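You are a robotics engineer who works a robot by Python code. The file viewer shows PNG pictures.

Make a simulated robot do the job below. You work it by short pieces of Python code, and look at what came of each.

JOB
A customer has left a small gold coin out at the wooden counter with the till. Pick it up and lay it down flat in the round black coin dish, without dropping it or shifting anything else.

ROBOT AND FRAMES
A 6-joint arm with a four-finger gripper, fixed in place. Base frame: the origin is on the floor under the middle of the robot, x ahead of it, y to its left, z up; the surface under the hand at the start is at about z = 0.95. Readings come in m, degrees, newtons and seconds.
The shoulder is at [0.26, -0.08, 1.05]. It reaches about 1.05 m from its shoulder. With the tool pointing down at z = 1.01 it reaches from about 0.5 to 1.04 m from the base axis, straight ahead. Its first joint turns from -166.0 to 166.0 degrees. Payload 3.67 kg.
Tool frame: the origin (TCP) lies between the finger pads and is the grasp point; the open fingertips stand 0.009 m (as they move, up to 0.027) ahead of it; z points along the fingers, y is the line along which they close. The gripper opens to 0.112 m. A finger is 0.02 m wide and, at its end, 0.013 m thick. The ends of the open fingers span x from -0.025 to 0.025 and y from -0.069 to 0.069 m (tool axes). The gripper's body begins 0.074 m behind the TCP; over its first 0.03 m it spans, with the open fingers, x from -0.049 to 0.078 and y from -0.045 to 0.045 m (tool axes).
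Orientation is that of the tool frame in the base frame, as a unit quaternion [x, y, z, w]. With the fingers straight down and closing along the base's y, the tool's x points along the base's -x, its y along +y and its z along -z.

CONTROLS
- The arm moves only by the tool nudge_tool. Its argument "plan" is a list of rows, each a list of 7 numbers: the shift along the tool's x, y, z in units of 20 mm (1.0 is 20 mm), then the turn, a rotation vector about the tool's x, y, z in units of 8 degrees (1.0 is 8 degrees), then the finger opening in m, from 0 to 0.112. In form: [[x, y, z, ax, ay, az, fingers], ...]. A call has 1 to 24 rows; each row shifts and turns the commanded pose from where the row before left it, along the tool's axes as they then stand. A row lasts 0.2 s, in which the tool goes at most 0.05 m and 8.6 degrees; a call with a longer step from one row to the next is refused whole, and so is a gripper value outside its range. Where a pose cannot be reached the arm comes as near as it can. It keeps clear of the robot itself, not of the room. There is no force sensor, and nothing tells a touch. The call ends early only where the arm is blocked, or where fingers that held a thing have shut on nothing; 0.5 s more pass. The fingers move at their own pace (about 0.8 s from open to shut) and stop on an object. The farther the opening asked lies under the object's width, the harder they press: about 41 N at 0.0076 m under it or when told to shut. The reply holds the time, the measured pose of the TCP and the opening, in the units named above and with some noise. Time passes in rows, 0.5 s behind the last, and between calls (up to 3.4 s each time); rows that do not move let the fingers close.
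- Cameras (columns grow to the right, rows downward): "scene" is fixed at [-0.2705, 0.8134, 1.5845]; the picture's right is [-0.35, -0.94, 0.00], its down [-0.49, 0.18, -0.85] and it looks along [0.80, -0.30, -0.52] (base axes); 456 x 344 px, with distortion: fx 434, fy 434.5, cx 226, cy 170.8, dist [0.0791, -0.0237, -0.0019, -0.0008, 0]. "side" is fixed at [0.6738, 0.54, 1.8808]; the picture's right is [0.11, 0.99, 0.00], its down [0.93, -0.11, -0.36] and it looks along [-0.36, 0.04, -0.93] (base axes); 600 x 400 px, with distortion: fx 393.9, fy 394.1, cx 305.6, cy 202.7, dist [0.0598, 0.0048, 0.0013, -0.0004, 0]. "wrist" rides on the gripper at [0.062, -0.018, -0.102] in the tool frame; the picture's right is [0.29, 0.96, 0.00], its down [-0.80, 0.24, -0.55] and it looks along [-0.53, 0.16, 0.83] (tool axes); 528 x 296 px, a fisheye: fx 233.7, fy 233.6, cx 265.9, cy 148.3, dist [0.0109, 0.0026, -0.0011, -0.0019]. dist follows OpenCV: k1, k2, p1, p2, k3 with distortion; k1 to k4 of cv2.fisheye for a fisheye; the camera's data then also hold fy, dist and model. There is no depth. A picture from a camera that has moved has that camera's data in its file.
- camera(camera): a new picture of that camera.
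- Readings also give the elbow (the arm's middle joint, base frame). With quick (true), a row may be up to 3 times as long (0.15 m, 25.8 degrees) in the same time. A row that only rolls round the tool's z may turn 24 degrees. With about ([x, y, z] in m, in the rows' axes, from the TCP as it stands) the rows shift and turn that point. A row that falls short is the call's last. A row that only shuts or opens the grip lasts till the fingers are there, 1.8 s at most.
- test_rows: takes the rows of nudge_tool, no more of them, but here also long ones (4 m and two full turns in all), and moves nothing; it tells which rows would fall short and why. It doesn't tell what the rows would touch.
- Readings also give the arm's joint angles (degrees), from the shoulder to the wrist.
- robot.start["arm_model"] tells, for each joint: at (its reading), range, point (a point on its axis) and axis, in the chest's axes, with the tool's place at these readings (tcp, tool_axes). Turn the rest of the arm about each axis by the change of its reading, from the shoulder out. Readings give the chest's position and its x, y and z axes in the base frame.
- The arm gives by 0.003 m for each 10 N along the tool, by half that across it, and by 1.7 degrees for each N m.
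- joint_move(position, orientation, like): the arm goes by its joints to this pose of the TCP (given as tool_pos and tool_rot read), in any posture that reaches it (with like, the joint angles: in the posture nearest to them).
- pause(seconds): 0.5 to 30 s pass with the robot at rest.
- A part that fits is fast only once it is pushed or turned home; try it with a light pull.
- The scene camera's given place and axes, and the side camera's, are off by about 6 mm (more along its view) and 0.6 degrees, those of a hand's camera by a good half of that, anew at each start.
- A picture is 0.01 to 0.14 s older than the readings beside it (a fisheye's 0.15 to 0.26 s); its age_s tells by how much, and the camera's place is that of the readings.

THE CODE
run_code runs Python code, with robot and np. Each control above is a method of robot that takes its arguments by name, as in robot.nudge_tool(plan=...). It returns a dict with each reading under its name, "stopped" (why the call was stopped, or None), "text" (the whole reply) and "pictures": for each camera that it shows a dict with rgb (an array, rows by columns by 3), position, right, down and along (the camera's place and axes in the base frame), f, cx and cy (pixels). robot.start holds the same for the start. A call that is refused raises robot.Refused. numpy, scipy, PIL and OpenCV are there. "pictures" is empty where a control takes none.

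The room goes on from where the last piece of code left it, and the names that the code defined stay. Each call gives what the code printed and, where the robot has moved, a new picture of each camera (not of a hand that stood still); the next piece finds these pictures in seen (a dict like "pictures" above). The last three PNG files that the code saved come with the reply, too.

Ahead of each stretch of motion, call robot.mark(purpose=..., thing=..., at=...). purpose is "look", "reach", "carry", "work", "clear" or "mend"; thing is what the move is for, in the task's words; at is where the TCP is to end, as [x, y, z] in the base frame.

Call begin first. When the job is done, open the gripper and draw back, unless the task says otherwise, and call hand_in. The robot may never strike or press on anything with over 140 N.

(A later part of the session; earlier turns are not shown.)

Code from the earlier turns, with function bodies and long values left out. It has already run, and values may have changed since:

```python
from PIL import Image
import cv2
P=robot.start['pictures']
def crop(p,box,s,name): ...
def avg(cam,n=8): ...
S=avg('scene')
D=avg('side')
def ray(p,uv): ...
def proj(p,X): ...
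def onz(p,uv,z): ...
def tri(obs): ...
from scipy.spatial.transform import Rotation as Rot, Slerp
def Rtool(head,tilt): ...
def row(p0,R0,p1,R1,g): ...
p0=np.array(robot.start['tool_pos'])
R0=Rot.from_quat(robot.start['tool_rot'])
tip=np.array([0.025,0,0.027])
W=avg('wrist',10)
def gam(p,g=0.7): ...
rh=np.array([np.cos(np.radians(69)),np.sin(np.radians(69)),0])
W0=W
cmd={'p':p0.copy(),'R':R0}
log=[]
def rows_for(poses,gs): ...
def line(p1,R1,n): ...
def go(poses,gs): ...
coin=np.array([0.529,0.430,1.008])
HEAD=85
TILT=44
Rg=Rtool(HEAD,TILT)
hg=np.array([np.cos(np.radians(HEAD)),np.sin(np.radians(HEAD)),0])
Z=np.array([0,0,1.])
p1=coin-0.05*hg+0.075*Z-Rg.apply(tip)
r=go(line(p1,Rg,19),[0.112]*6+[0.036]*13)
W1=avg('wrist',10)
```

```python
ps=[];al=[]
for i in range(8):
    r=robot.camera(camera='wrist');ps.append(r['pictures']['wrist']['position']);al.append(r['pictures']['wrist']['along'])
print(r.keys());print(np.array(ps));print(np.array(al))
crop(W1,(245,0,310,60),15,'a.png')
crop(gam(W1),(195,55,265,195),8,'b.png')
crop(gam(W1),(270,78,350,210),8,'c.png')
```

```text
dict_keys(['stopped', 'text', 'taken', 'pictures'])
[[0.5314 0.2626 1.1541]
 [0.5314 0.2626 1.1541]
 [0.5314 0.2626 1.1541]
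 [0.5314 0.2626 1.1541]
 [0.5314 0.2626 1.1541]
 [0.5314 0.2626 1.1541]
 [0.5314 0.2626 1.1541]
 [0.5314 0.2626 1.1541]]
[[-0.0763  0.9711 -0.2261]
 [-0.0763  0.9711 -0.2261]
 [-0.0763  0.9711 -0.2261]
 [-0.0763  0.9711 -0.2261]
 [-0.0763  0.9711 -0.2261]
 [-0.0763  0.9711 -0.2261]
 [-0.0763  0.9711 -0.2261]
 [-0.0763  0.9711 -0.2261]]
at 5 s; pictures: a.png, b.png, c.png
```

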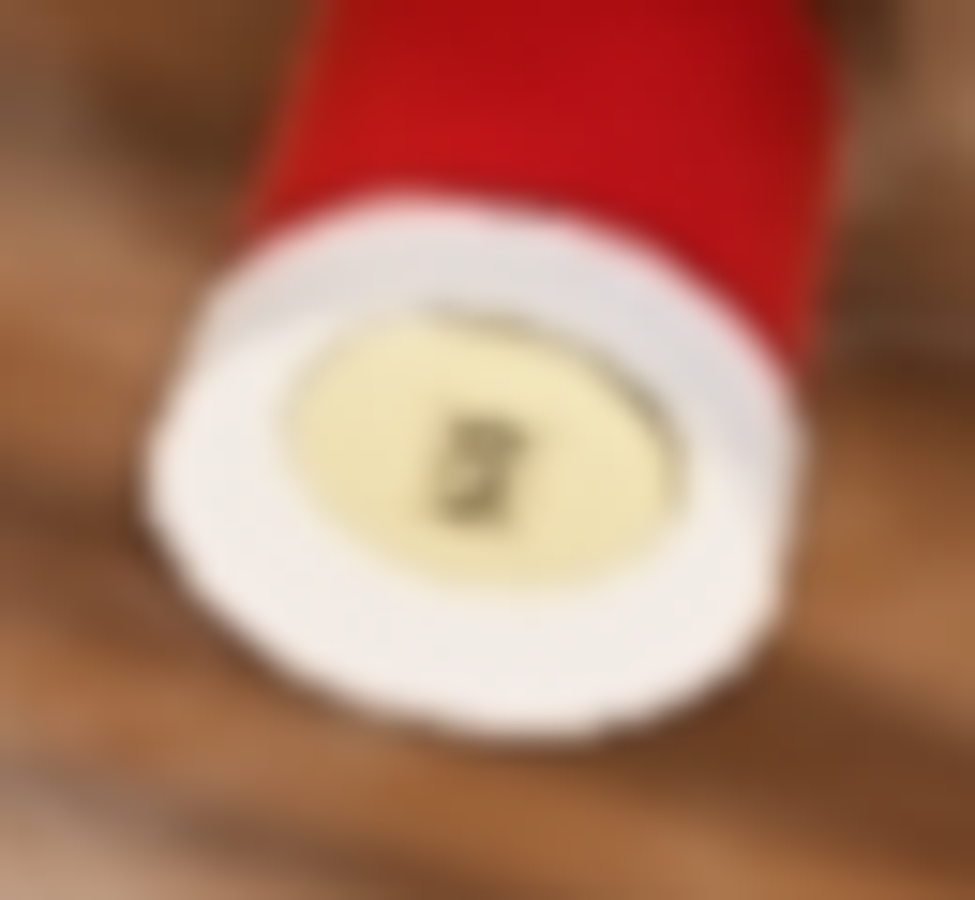

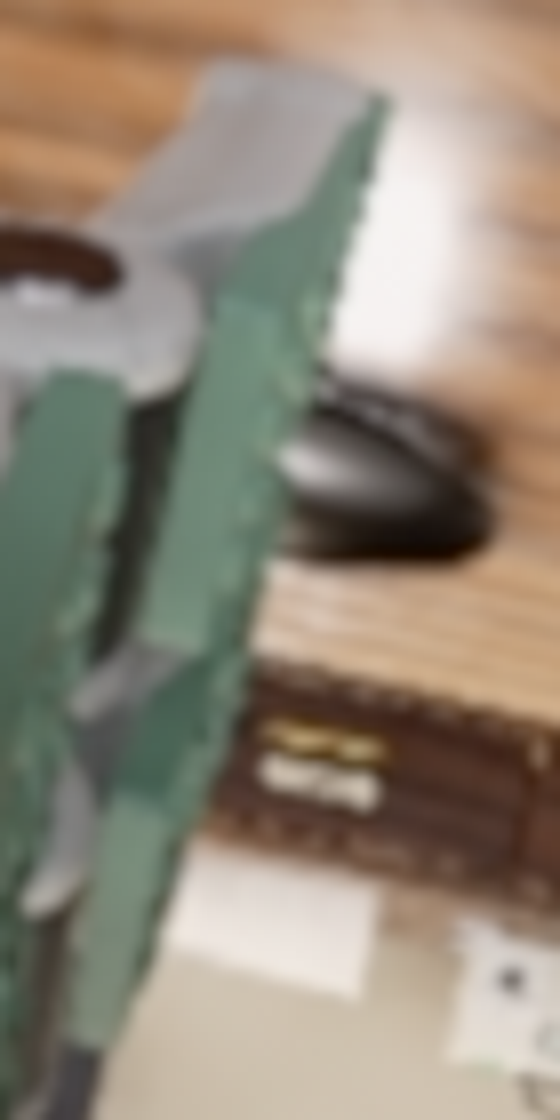

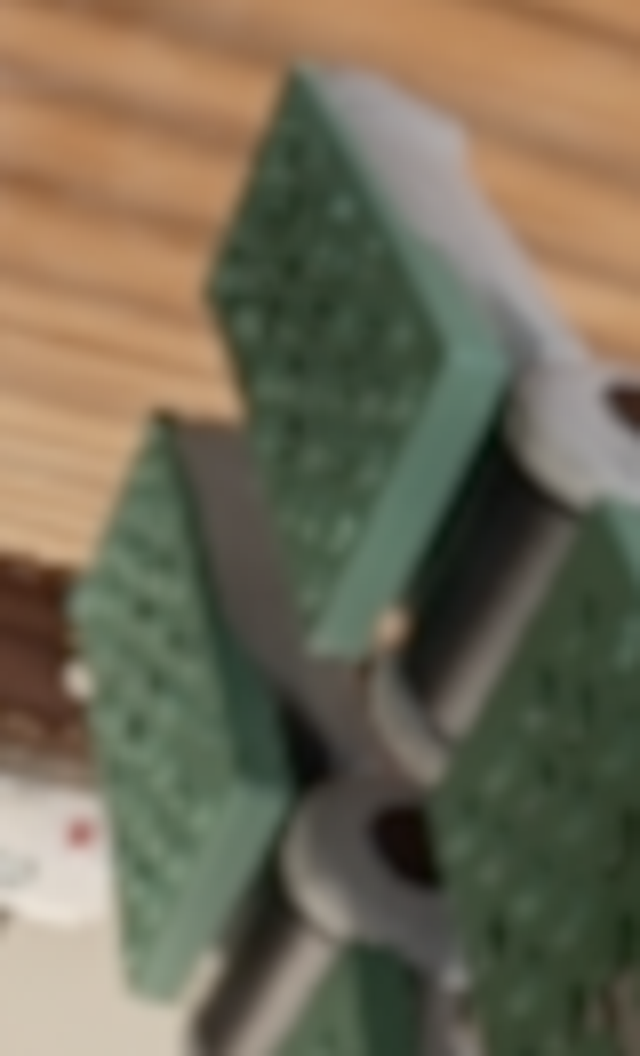

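```python
from scipy.optimize import least_squares
from scipy.ndimage import map_coordinates
# nominal camera in tool
def camtool(p,r):
    R=Rot.from_quat(r['tool_rot']);return R.inv().apply(p['position']-np.array(r['tool_pos'])),R.inv()*Rot.from_matrix(np.stack([p['right'],p['down'],p['along']],1))
c0,C0=camtool(W0,robot.start);c1,C1=camtool(W1,log[0][2])
print(c0,c1,np.degrees((C0.inv()*C1).as_rotvec()),robot.start['tool_rot'],log[0][2]['tool_rot'],log[0][2]['tool_pos'],repr(W1['position'].tolist()))
cN=(c0+c1)/2;CN=Rot.concatenate([C0,C1]).mean()
def mkcam(c,C,base=None):
    M=C.as_matrix();d=dict(base or W0);d.update(position=c,right=M[:,0],down=M[:,1],along=M[:,2]);return d
# (state, side, xi, base?, u, v)
O=[(0,-1,0,0,167.5,58.7),(0,-1,1,0,163,94),(0,-1,2,0,161.5,111.7),(0,-1,3,0,159.7,140),(0,-1,0,1,116.3,90),
(0,1,0,0,371.6,116.5),(0,1,1,0,356,145.6),(0,1,2,0,349.3,159),(0,1,3,0,335.1,182.3),(0,1,0,1,413,167.3),(0,1,1,1,388.3,200.6),(0,1,2,1,376,214.8),(0,1,3,1,355.8,237.5),
(1,-1,0,0,243,66),(1,-1,0,1,229.5,93.5),(1,-1,1,1,219.9,136.4),(1,-1,2,1,215.5,155.1),(1,-1,3,1,208.3,185.5),
(1,1,0,0,306.3,84.8),(1,1,1,0,295.1,113.8),(1,1,2,0,288.5,129),(1,1,3,0,277.8,153.5),(1,1,0,1,325.4,121.9),(1,1,1,1,308,158.8),(1,1,2,1,299.5,175.3),(1,1,3,1,285.5,201.9)]
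def padres(q):
    cam=mkcam(cN+q[:3]/1000,CN*Rot.from_rotvec(np.radians(q[3:6])))
    xo,xi,L,z0,z1,dy=q[6:12]
    X=[[ [xo,xi,-xi,-xo][k], s*([56,17.95][st]+dy), [z0,z1][st]-b*L] for st,s,k,b,u,v in O]
    e=(proj(cam,np.array(X)/1000)-np.array([o[4:] for o in O])).ravel()/0.5
    return np.r_[e,q[:3]/2.5,q[3:6]/0.3,(z0-9)/0.5,dy/0.7]
f=least_squares(padres,[0,0,0,0,0,0,25,5,35,9,26.5,0])
print(f.x,np.sqrt(np.diag(np.linalg.inv(f.jac.T@f.jac))));print((f.fun[:2*len(O)]*.5).reshape(-1,2).round(1).tolist())
q=f.x
def toolpose(p):
    C=Rot.from_matrix(np.stack([p['right'],p['down'],p['along']],1));R=C*CN.inv();return p['position']-R.apply(cN),R
def fix(p,q):
    t,R=toolpose(p);return mkcam(t+R.apply(cN+q[:3]/1000),R*CN*Rot.from_rotvec(np.radians(q[3:6])),p)
uv=(245+482/15-.5,458/15-.5)
F=fix(W1,q)
print(tri([(F,uv),(D,(249.8,292.07))]),tri([(F,uv),(S,(261.8,182.6))]),tri([(F,uv),(D,(249.8,292.07)),(S,(261.8,182.6))]))
for z in (0.99,1.0,1.01):
    print(z,onz(F,uv,z),np.linalg.norm(np.diff(onz(F,[(245+283/15-.5,415/15-.5),(245+685/15-.5,495/15-.5)],z),axis=0)))
S1=avg('scene');D1=avg('side')
t,R=toolpose(W1);T=[t+R.apply([q[6]/1000*a,s*0.018,q[10]/1000]) for a in (1,-1) for s in (-1,1)]
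def show(p,box,s,name,pts=(),flip=False,g=1):
    im=np.array(Image.fromarray(gam(p,g)).crop(box).resize(((box[2]-box[0])*s,(box[3]-box[1])*s),Image.BICUBIC))
    for u,v in pts: cv2.circle(im,(int(round((u+.5-box[0])*s-.5)),int(round((v+.5-box[1])*s-.5))),2,(0,0,255),-1)
    if flip: im=im[::-1,::-1]
    Image.fromarray(im).save(name)
show(S1,(240,90,340,215),8,'a.png',proj(S1,T));show(D1,(170,240,280,320),10,'b.png',proj(D1,T))
```

```text
[ 0.0623 -0.0178 -0.102 ] [ 0.0607 -0.018  -0.1043] [0.1661 0.2674 0.2063] [0.0, 1.0, 0.0, -0.002] [-0.626, 0.683, 0.254, 0.279] [0.5238, 0.38, 1.1218] [0.5314, 0.2626, 1.1541]
[-3.3529  1.5922 -1.8845  0.6646  0.3391  0.2478 25.0829  5.2275 47.4561
  9.0754 28.1193  2.154 ] [0.3062 0.3018 0.6343 0.1404 0.1304 0.0625 0.1235 0.0873 0.2741 0.4906
 0.5497 0.1284]
[[-0.9, 0.0], [-0.7, -0.2], [-0.7, -1.0], [-0.7, -0.3], [0.3, -0.3], [-0.0, 0.6], [0.6, -0.7], [-0.3, -0.6], [0.2, -0.7], [-1.0, -0.3], [-0.7, -0.2], [-0.5, 0.7], [-1.0, 2.1], [-1.8, 0.5], [0.8, 0.6], [0.4, 0.0], [0.6, 0.5], [1.6, 1.1], [0.4, 0.8], [0.4, 0.4], [1.5, -0.8], [2.5, -1.0], [-0.2, -1.3], [-0.4, -0.8], [-0.2, -0.2], [-0.1, 0.9]]
(array([0.5291, 0.4337, 1.0015]), [np.float64(0.0005875195279448953), np.float64(0.0005875195279446477)]) (array([0.5284, 0.425 , 1.0093]), [np.float64(0.0002838120186019195), np.float64(0.00028381201860193514)]) (array([0.5291, 0.4291, 1.0074]), [np.float64(0.0012975924794729609), np.float64(0.005336441384253376), np.float64(0.0046871655975070925)])
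0.99 [[0.5284 0.4463 0.99  ]] 0.02769089171653995
1.0 [[0.5285 0.4354 1.    ]] 0.026040537792116
1.01 [[0.5286 0.4245 1.01  ]] 0.024390183867692053
at 5 s; pictures: a.png, b.png
```

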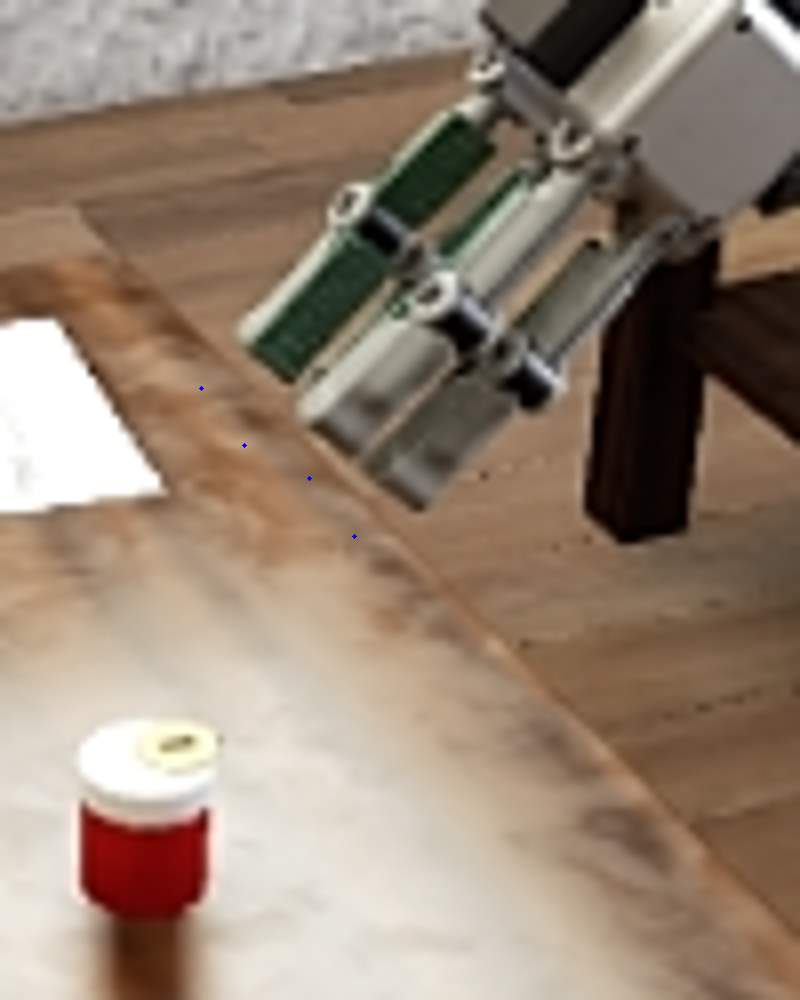

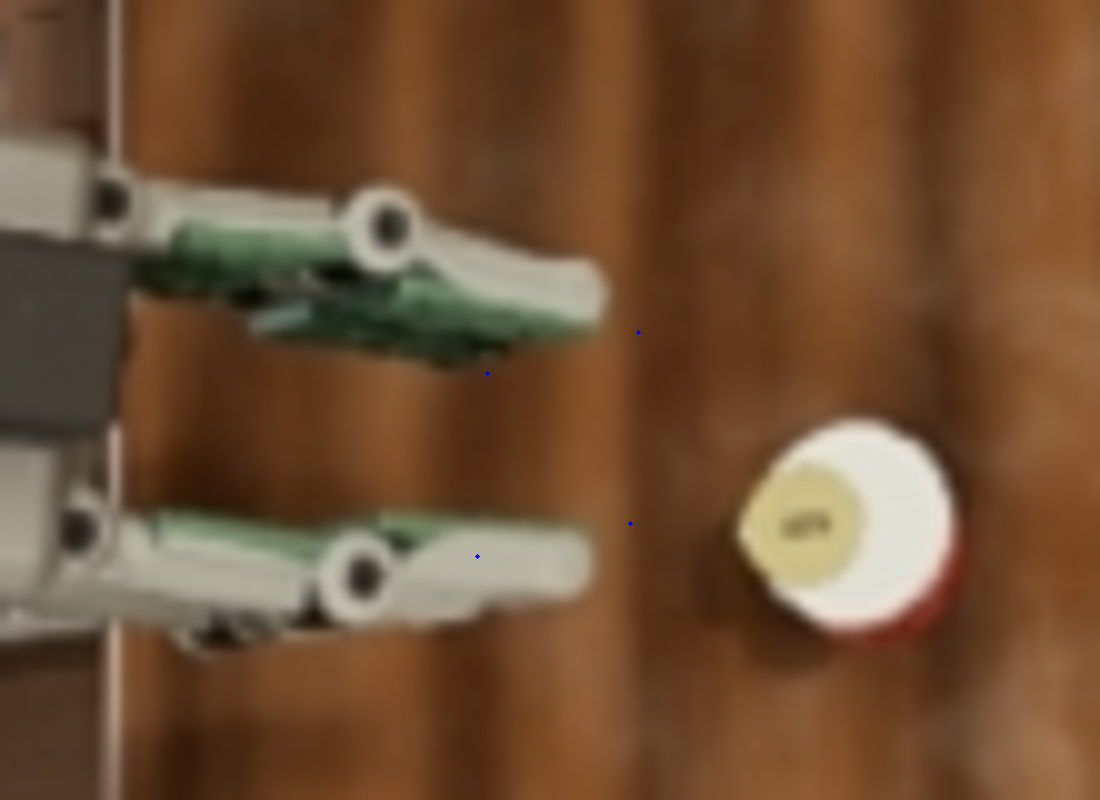

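```python
r=log[0][2];print(r['pictures'].keys())
for nm,p in [('reply',r['pictures'].get('wrist')),('seen',seen.get('wrist')),('W1',W1),('now',robot.camera(camera='wrist')['pictures']['wrist'])]:
    if p is not None: print(nm,p['position'],p['along'],p['right'],camtool(p,r)[0],p['age_s'])
print(camtool(P['wrist'],robot.start)[0],P['wrist']['position'],W0['position'],W0['along'],P['wrist']['along'])
cN,CN=camtool(P['wrist'],robot.start)
print('W1 tool',toolpose(W1)[0],cmd['p'],np.degrees((cmd['R'].inv()*toolpose(W1)[1]).as_rotvec()))
def padres(q):
    cam=mkcam(cN+q[:3]/1000,CN*Rot.from_rotvec(np.radians(q[3:6])))
    xo,xi,L,z0,z1=q[6:11];dy=q[11:15].reshape(2,2)
    X=[[ [xo,xi,-xi,-xo][k], s*([56,17.95][st]+dy[st,b]), [z0,z1][st]-b*L] for st,s,k,b,u,v in O]
    e=(proj(cam,np.array(X)/1000)-np.array([o[4:] for o in O])).ravel()/0.5
    return np.r_[e,q[:3]/2.5,q[3:6]/0.3,(z0-9)/0.5,(xo-25)/0.3,dy.ravel()/3]
f=least_squares(padres,[0,0,0,0,0,0,25,5,35,9,26.5,0,0,0,0])
print(f.x,np.sqrt(np.diag(np.linalg.inv(f.jac.T@f.jac))));print((f.fun[:2*len(O)]*.5).reshape(-1,2).round(1).tolist())
```

```text
dict_keys([])
seen [0.5314 0.2626 1.1541] [-0.0763  0.9711 -0.2261] [-0.9719 -0.1231 -0.2006] [ 0.0607 -0.018  -0.1043] 0.221
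W1 [0.5314 0.2626 1.1541] [-0.0763  0.9711 -0.2261] [-0.9719 -0.1231 -0.2006] [ 0.0607 -0.018  -0.1043] 0.221
now [0.5314 0.2626 1.1541] [-0.0763  0.9711 -0.2261] [-0.9719 -0.1231 -0.2006] [ 0.0607 -0.018  -0.1043] 0.221
[ 0.0623 -0.0178 -0.102 ] [-0.02    0.4392  1.3123] [-0.02    0.4392  1.3123] [ 0.53    0.1581 -0.8332] [ 0.53    0.1581 -0.8332]
W1 tool [0.5234 0.3794 1.1242] [0.5246 0.3794 1.1198] [-0.1498 -0.0602 -0.0412]
[-3.0224  1.7049 -0.0751 -0.1842  0.1927  0.1246 25.0058  5.227  44.8296
  9.003  27.042   0.8617  2.7315  0.7639  2.3299] [0.6487 0.338  1.246  0.1756 0.1377 0.0676 0.2487 0.1003 0.5587 0.4924
 0.5857 0.5931 0.6186 0.2474 0.2221]
[[-0.3, 0.1], [0.0, 0.2], [0.1, -0.4], [0.2, 0.3], [-1.0, -0.7], [0.4, 0.8], [0.5, -0.2], [-0.6, -0.1], [-0.4, -0.3], [-0.5, 0.1], [-0.4, -0.6], [-0.2, -0.1], [-0.8, 0.7], [0.4, 0.8], [-0.1, 0.6], [-0.3, -0.2], [0.0, 0.2], [1.1, 0.3], [-0.3, 0.4], [-0.5, 0.4], [0.4, -0.6], [1.2, -0.6], [0.6, -0.7], [0.2, -0.5], [0.2, -0.1], [0.2, 0.5]]
at 5 s; pictures: none, as the robot has not moved
```

```python
q=f.x.copy()
def readings(n=3):
    out=[]
    for i in range(n):
        r=robot.pause(seconds=0.5);out.append(r)
        print(r['clock'],(np.array(r['tool_pos'])-cmd['p'])*1000,np.degrees((cmd['R'].inv()*Rot.from_quat(r['tool_rot'])).as_rotvec()),r['finger_gap'],r['joint angles'],r['chest position'])
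    return out
rd1=readings(4)
W1b=avg('wrist',10);print((toolpose(W1b)[0]-cmd['p'])*1000)
a=W1['f32'][0:60,240:320].mean(2);b=W1b['f32'][0:60,240:320].mean(2)
print(np.abs(a-b).mean(),cv2.findTransformECC(a.astype('f4'),b.astype('f4'),np.eye(2,3,dtype='f4'),cv2.MOTION_TRANSLATION))
a=robot.camera(camera='wrist')['pictures']['wrist']['rgb'];b=robot.camera(camera='wrist')['pictures']['wrist']['rgb'];print(np.abs(a.astype(float)-b).mean())
```

```text
5.3 [-0.9749  0.4791  1.5114] [ 0.1251 -0.3163 -0.0638] 0.0359 [-57.6, 1.4, 0.0, 116.0, 42.4, 28.3, -59.2] [0.2605, 0.0004, 1.0486]
5.8 [-0.9749  0.4791  1.5114] [ 0.1251 -0.3163 -0.0638] 0.0359 [-57.6, 1.5, 0.0, 116.0, 42.4, 28.3, -59.2] [0.2605, 0.0004, 1.0486]
6.3 [-0.9749  0.4791  1.5114] [ 0.1251 -0.3163 -0.0638] 0.0359 [-57.6, 1.5, 0.0, 116.0, 42.4, 28.3, -59.2] [0.2605, 0.0004, 1.0486]
6.8 [-0.9749  0.4791  1.5114] [ 0.1251 -0.3163 -0.0638] 0.0359 [-57.6, 1.5, 0.0, 116.0, 42.4, 28.3, -59.2] [0.2605, 0.0004, 1.0486]
[-1.2865 -0.1667  3.952 ]
7.063722222222222 (0.997756175570051, array([[ 1.    ,  0.    , -1.1777],
       [ 0.    ,  1.    , -1.2188]], dtype=float32))
15.205908323095823
at 7 s; pictures: scene, wrist, side
```

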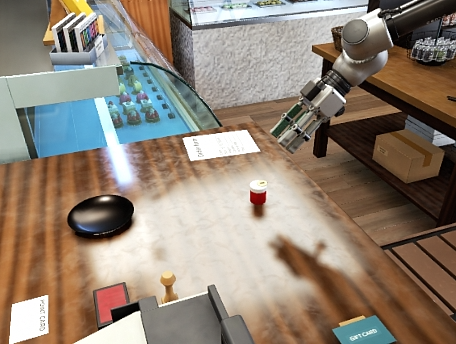

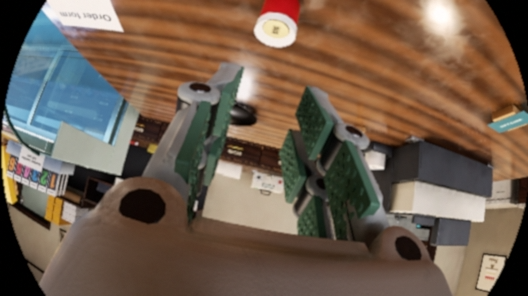

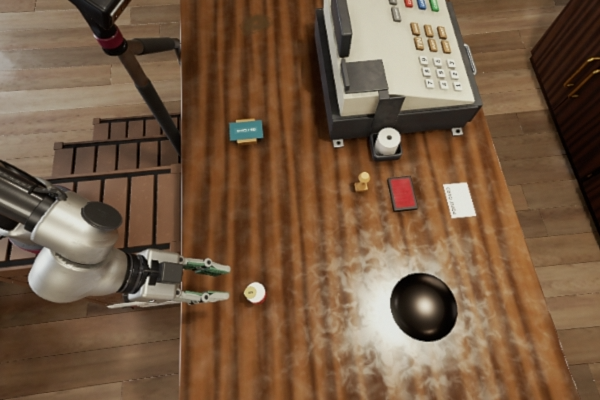

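```python
am=robot.start['arm_model']
def fk(j):
    R=Rot.identity();t=np.zeros(3)
    for a,a0,pt,ax in zip(j,am['at'],am['point'],am['axis']):
        ax=np.array(ax,float)
        if not ax.any(): continue
        Rj=Rot.from_rotvec(ax/np.linalg.norm(ax)*np.radians(a-a0));pt=np.array(pt)
        t=t+R.apply(pt-Rj.apply(pt));R=R*Rj
    return t+R.apply(am['tcp'])+[0.26,0,1.05],R*Rot.from_matrix(np.array(am['tool_axes']).T)
# re-base the tracked command: the start was exactly straight down
Rt=Rot.from_quat([0,1,0,0]);dR=Rt*R0.inv()
cmd['p']=p0+dR.apply(cmd['p']-p0);cmd['R']=dR*cmd['R']
cN=Rt.inv().apply(W0['position']-p0);CN=Rt.inv()*Rot.from_matrix(np.stack([W0['right'],W0['down'],W0['along']],1))
def status(r,Wp):
    for nm,(t,R) in [('read',(np.array(r['tool_pos']),Rot.from_quat(r['tool_rot']))),('cam',toolpose(Wp)),('fk',fk(r['joint angles']))]:
        print(nm,(t-cmd['p'])*1000,np.degrees((cmd['R'].inv()*R).as_rotvec()))
status(rd1[-1],W1b)
S1=avg('scene');D1=avg('side')
views=[dict(W=W1b,S=S1,D=D1,p=cmd['p'].copy(),R=cmd['R'],r=rd1[-1])]
Rg=cmd['R']
t,R=toolpose(W1b);tipnow=t+R.apply(tip)
F=fix(W1b,q);coin=onz(F,(uv[0]-1.18,uv[1]-1.22),0.995)[0];print(coin,tipnow)
p2=cmd['p']+(coin+0.025*Z-tipnow)
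robot.mark(purpose='reach',thing='gold coin',at=p2.tolist())
r=go(line(p2,Rg,6)+[(p2,Rg)]*2,0.036)
def snap(r):
    v=dict(W=avg('wrist',16),S=avg('scene',12),D=avg('side',12),p=cmd['p'].copy(),R=cmd['R'],r=r);views.append(v);status(r,v['W']);return v
v=snap(r)
show(v['W'],(220,5,335,110),10,'a.png',flip=True);show(v['S'],(225,135,305,215),12,'b.png');show(v['D'],(215,255,295,325),13,'c.png')
```

```text
read [-1.3323  0.4791 -0.42  ] [-0.0387 -0.2962  0.0952]
cam [-1.6439 -0.1667  2.0205] [-0.3148 -0.2488  0.0777]
fk [-3.5582 -1.3584  3.6845] [-0.0684 -0.2297  0.1126]
[0.5297 0.4436 0.995 ] [0.5233 0.3802 1.087 ]
clock: 8.7
tool_pos: [0.5295, 0.442, 1.0557]
tool_rot: [-0.627, 0.682, 0.254, 0.277]
finger_gap: 0.0359
joint angles: [-60.2, 13.2, 0.0, 111.7, 52.4, 21.6, -68.8]
elbow: [0.3278, 0.0407, 1.4542]
joints allow a turn about the tool's z of: [240.0, -100.0]
chest position: [0.2605, 0.0007, 1.0486]
chest axes: [[1.0, 0.0001, -0.0013], [-0.0001, 1.0, -0.0007], [0.0013, 0.0007, 1.0]]
stopped None err mm [-1.7499 -0.7808  0.9359] deg [-0.2431 -0.1428  0.0028]
read [-1.7499 -0.7808  0.9359] [-0.2431 -0.1428  0.0028]
cam [-1.619  -0.2679 -0.2212] [-0.1966 -0.1704  0.0173]
fk [-4.2174 -2.0857  4.0212] [-0.0691 -0.3049  0.002 ]
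at 9 s; pictures: scene, wrist, side, a.png, b.png, c.png
```

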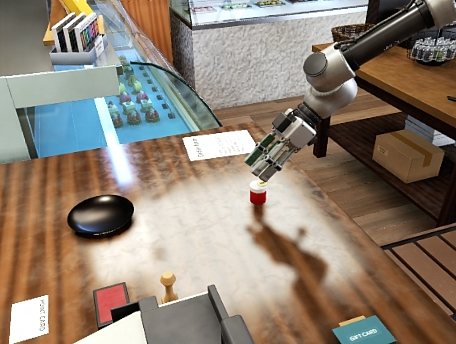

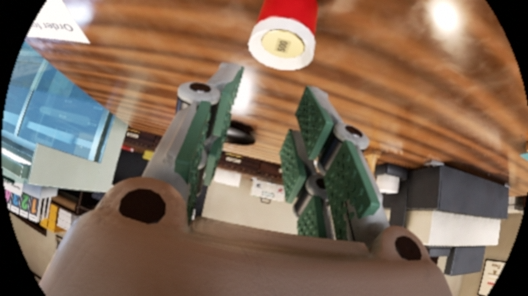

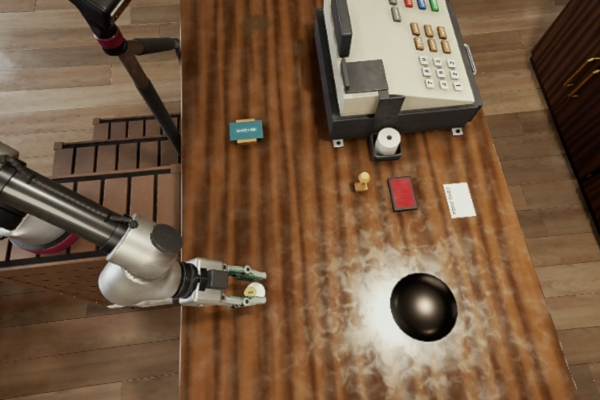

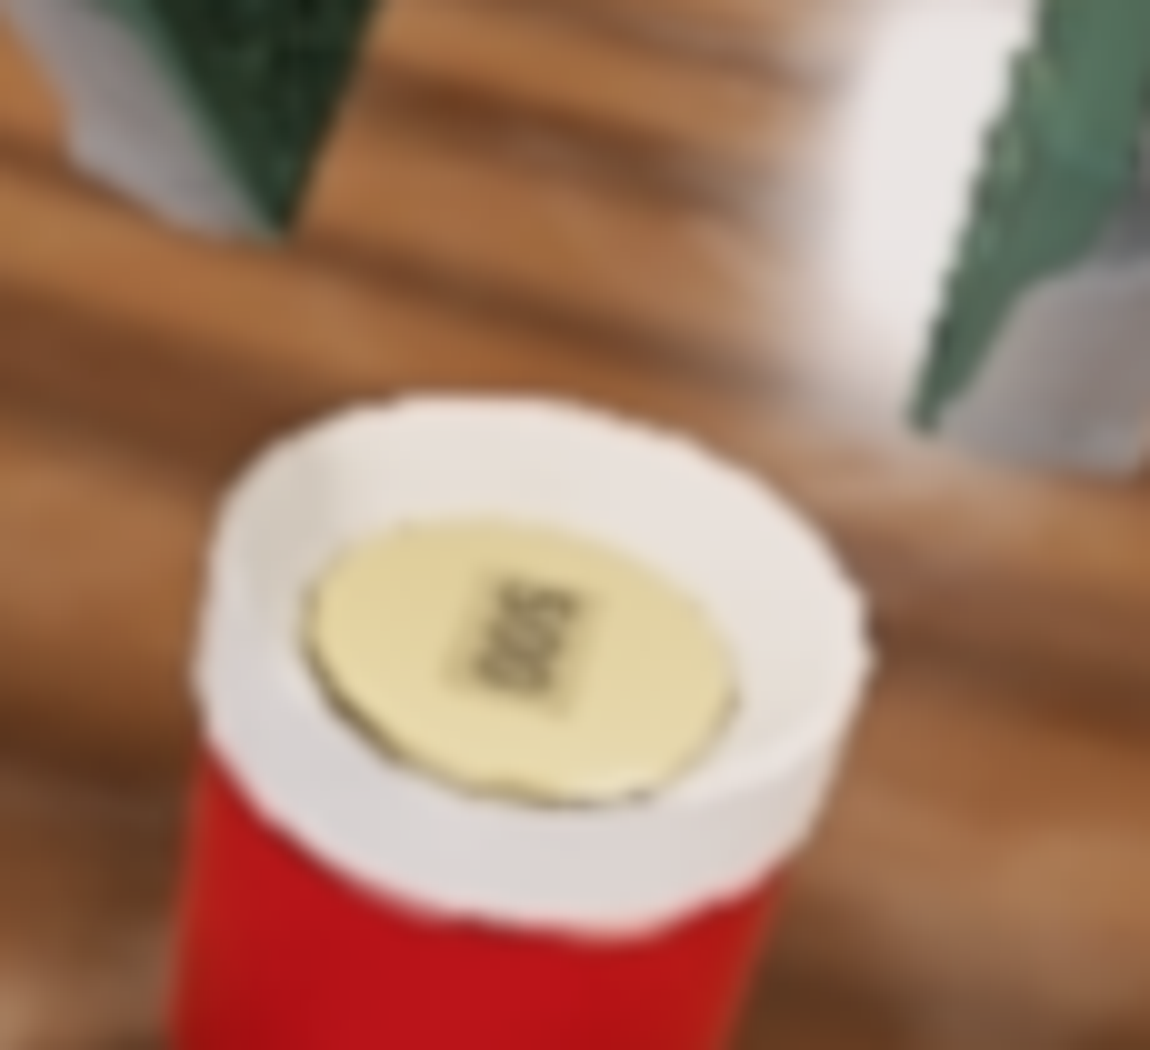

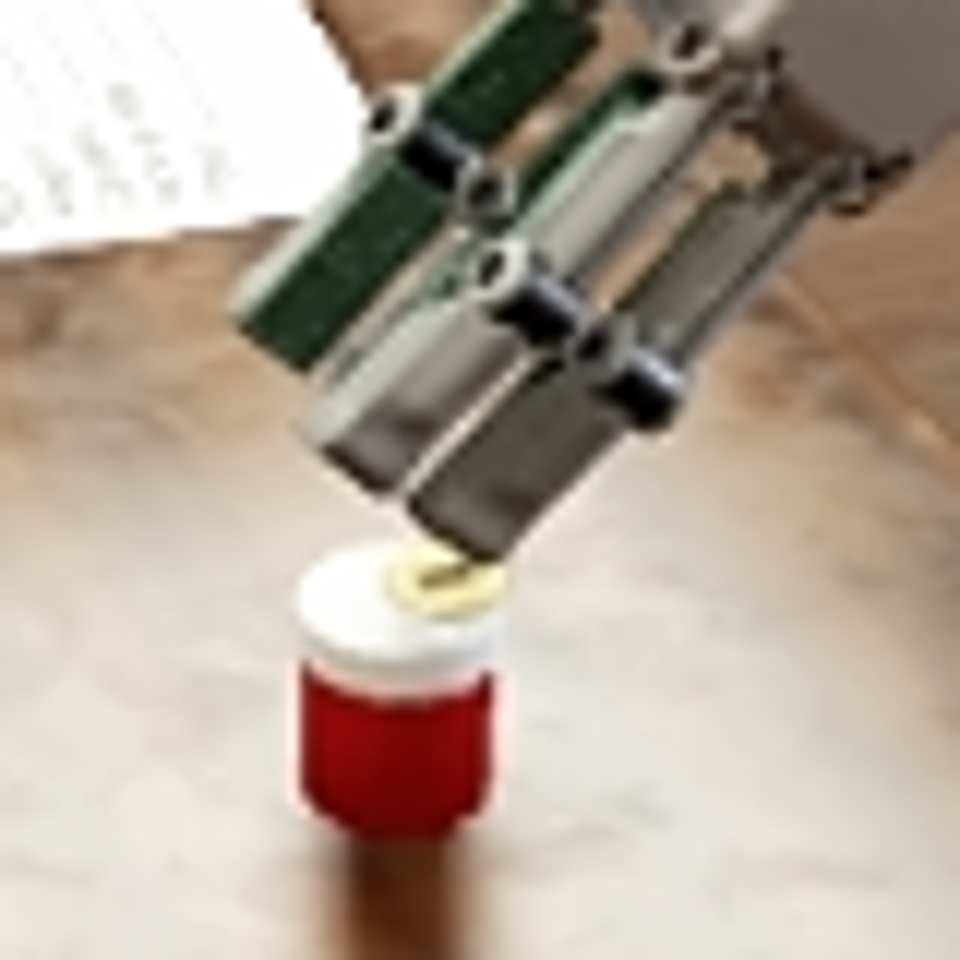

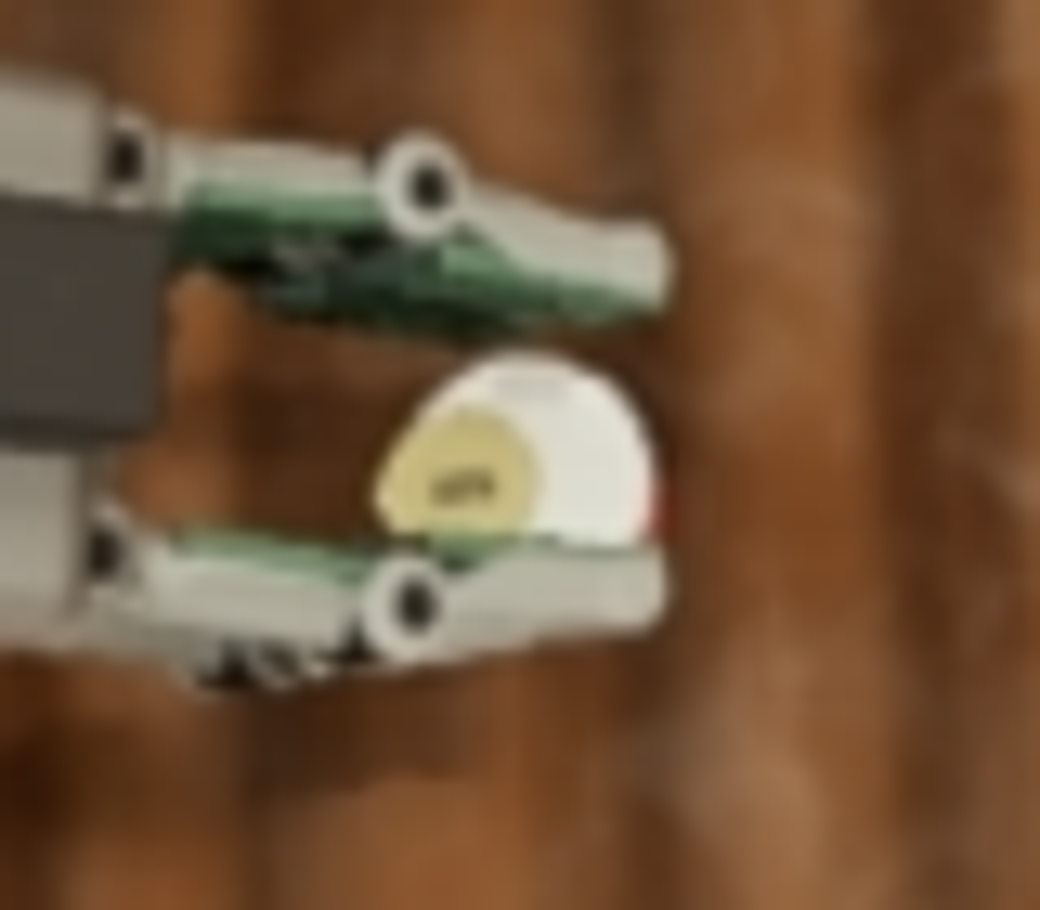

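```python
from scipy.ndimage import gaussian_filter1d
from scipy.spatial import ConvexHull
def wcam(v,q,dp=np.zeros(3),dr=np.zeros(3)):
    R=v['R']*Rot.from_rotvec(np.radians(np.array([-0.07,-0.25,0.05])+dr))
    return mkcam(v['p']+dp+R.apply(cN+q[:3]/1000),R*CN*Rot.from_rotvec(np.radians(q[3:6])),v['W']),R
ang=np.linspace(0,2*np.pi,120,endpoint=False);circ=np.stack([np.cos(ang),np.sin(ang),0*ang],1)
def sil(cam,c,R,h):
    u=proj(cam,np.r_[c+R*circ,c+R*circ-h*Z]);return u[ConvexHull(u).vertices]
def sdist(poly,pts):
    e=np.roll(poly,-1,0)-poly;n=np.stack([e[:,1],-e[:,0]],1);n/=np.linalg.norm(n,axis=1,keepdims=True)
    return ((pts[:,None]-poly[None])*n[None]).sum(2).max(1)
def edges(img,poly,w=2.5,N=60):
    pl=np.r_[poly,poly[:1]];s=np.r_[0,np.cumsum(np.linalg.norm(np.diff(pl,axis=0),axis=1))];ss=np.linspace(0,s[-1],N,endpoint=False)
    pts=np.stack([np.interp(ss,s,pl[:,0]),np.interp(ss,s,pl[:,1])],1);e=np.roll(pts,-1,0)-np.roll(pts,1,0);e/=np.linalg.norm(e,axis=1,keepdims=True);n=np.stack([e[:,1],-e[:,0]],1)
    ts=np.arange(-w,w+.01,.05);out=[]
    for p_,n_,e_ in zip(pts,n,e):
        pr=np.mean([map_coordinates(img,(p_+k*e_+ts[:,None]*n_)[:,::-1].T,order=3) for k in (-.7,0,.7)],0);g=gaussian_filter1d(pr,6,order=1,mode='nearest');i=g.argmax()
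        if 3<i<len(ts)-4: out.append(p_+ts[i]*n_)
    return np.array(out)
def fitcoin(v,q,c,R=0.01325,mask=None):
    cam,_=wcam(v,q);B=v['W']['f32'][...,2]
    for w in (4,2.5,2):
        E=edges(B,sil(cam,c,R,0.0018),w)
        if mask: E=E[mask(E)]
        f=least_squares(lambda x:sdist(sil(cam,x/1000,R,0.0018),E),c*1000,loss='soft_l1',f_scale=.3,diff_step=1e-5);c=f.x/1000
    v['Ec']=E;return c,f.fun.std()
def fitlid(v,q,c,R=0.0215,h=0.010,mask=None):
    cam,_=wcam(v,q);B=-v['W']['f32'][...,2]
    for w in (5,3,2):
        E=edges(B,sil(cam,c,R,h),w,90)
        if mask: E=E[mask(E)]
        f=least_squares(lambda x:sdist(sil(cam,x[:3]/1000,R,x[3]/1000),E),np.r_[c,h]*1000,loss='soft_l1',f_scale=.3,diff_step=1e-5);c=f.x[:3]/1000;h=f.x[3]/1000
    v['El']=E;return c,h,f.fun.std()
for v,u in zip(views,[(uv[0]-1.18,uv[1]-1.22),(335-52.2-.5,110-65.2-.5)]):
    cam,R=wcam(v,q);c=onz(cam,u,0.995)[0]
    c,e=fitcoin(v,q,c);l=fitlid(v,q,c+0.01*hg-0.0018*Z);v['c']=c;v['l']=l[0]
    print('coin',c*1000,e,'lid',l[0]*1000,l[1:], 'tip',(v['p']+R.apply([q[6]/1000,0,q[10]/1000]))*1000)
show(views[1]['W'],(235,5,325,80),12,'a.png',np.r_[views[1]['Ec'],views[1]['El']],flip=True)
show(views[0]['W'],(245,0,310,60),14,'b.png',np.r_[views[0]['Ec'],views[0]['El']],flip=True)
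```

```text
coin [531.9482 443.0291 993.9318] 0.2068944810419811 lid [531.8623 453.3332 991.9333] (np.float64(0.011195146948064762), np.float64(0.14917714827978643)) tip [ 525.1084  380.38   1084.9014]
coin [531.5367 443.5964 995.0348] 0.37076955528620315 lid [531.4335 453.1913 993.0758] (np.float64(0.010802486690589133), np.float64(0.22187097517785817)) tip [ 531.426   443.7399 1017.9454]
at 9 s; pictures: a.png, b.png
```

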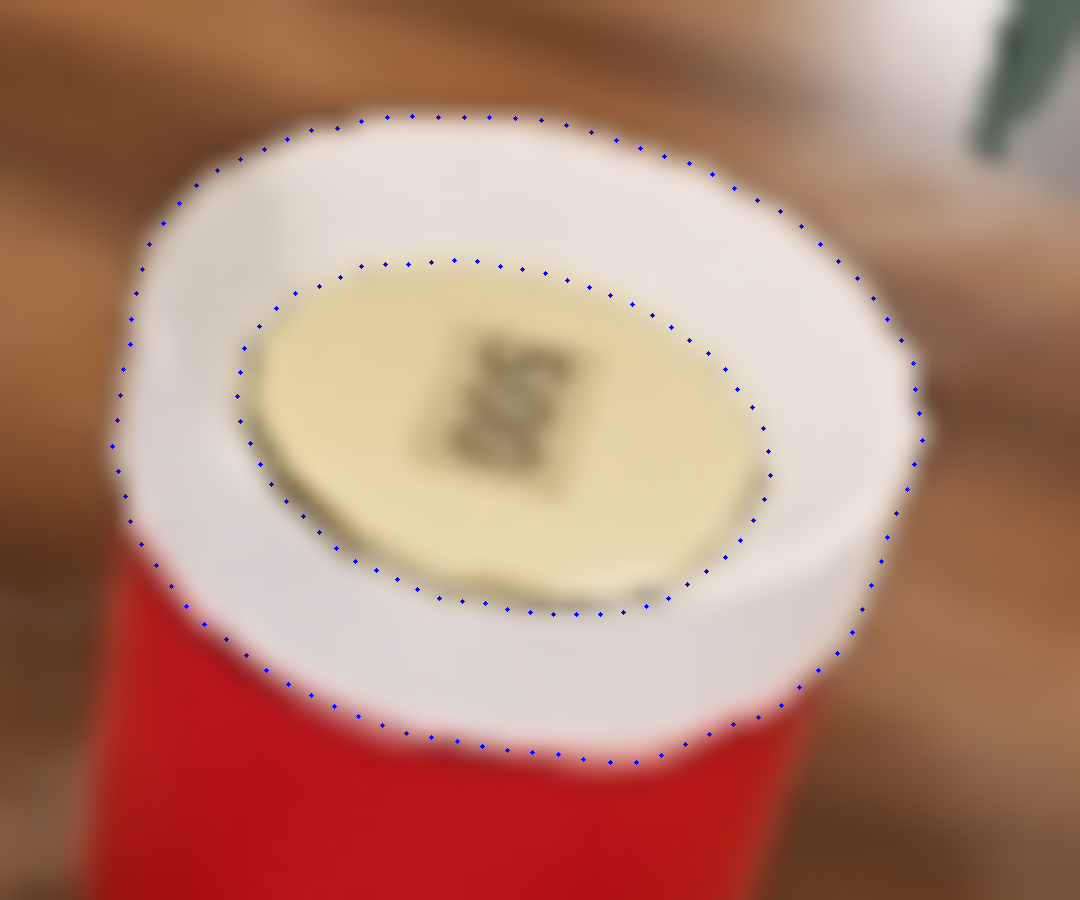

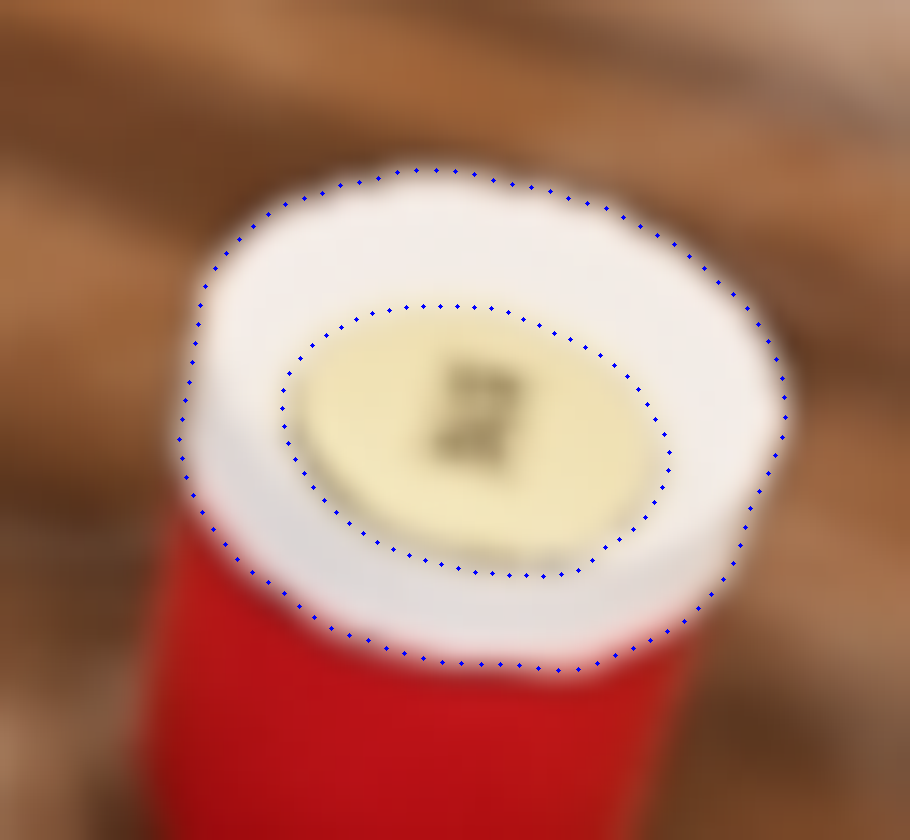

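```python
p3=cmd['p']+np.array([0,-0.0002,-0.0205])
robot.mark(purpose='reach',thing='gold coin',at=p3.tolist())
r=go(line(p3,Rg,5)+[(p3,Rg)]*2,0.036)
v=snap(r)
cam,R=wcam(v,q)
def far(E):
    # drop edge points next to the fingers
    tl,tr=np.array([243,66.2]),np.array([306,85.3]);d=(tr-tl)/np.linalg.norm(tr-tl);n=np.array([-d[1],d[0]])
    a=(E-tl)@d;b=(E-tl)@n
    return ~(((a<5)|(a>np.linalg.norm(tr-tl)-6))&(b>-4))
c,e=fitcoin(v,q,views[1]['c'],mask=far);l=fitlid(v,q,views[1]['l'],mask=far);v['c']=c;v['l']=l[0]
print('coin',c*1000,e,'lid',l[0]*1000,l[1:], 'tip',(v['p']+R.apply([q[6]/1000,0,q[10]/1000]))*1000)
show(v['W'],(225,25,325,110),11,'a.png',np.r_[v['Ec'],v['El']],flip=True);show(v['S'],(225,135,305,215),12,'b.png');show(v['D'],(215,255,295,325),13,'c.png')
```

```text
clock: 10.2
tool_pos: [0.5319, 0.4428, 1.0362]
tool_rot: [-0.626, 0.683, 0.254, 0.278]
finger_gap: 0.0359
joint angles: [-59.3, 15.1, 0.0, 112.2, 57.8, 20.9, -75.2]
elbow: [0.3361, 0.0478, 1.4507]
joints allow a turn about the tool's z of: [240.0, -100.0]
chest position: [0.261, 0.0014, 1.0487]
chest axes: [[1.0, 0.0, -0.0013], [0.0, 1.0, -0.0007], [0.0013, 0.0007, 1.0]]
stopped None err mm [0.6501 0.2192 1.9359] deg [-0.1106 -0.2181  0.1241]
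read [0.6501 0.2192 1.9359] [-0.1106 -0.2181  0.1241]
cam [1.3595 0.4573 1.3559] [-0.2285 -0.1917  0.1401]
fk [-2.786  -2.3146  4.2078] [-0.1202 -0.2107 -0.0074]
coin [530.6349 444.2255 994.4226] 0.4420765695653233 lid [530.5019 453.0071 993.006 ] (np.float64(0.011031072958417152), np.float64(0.4125222192036131)) tip [531.426  443.5399 997.4454]
at 10 s; pictures: scene, wrist, side, a.png, b.png, c.png
```

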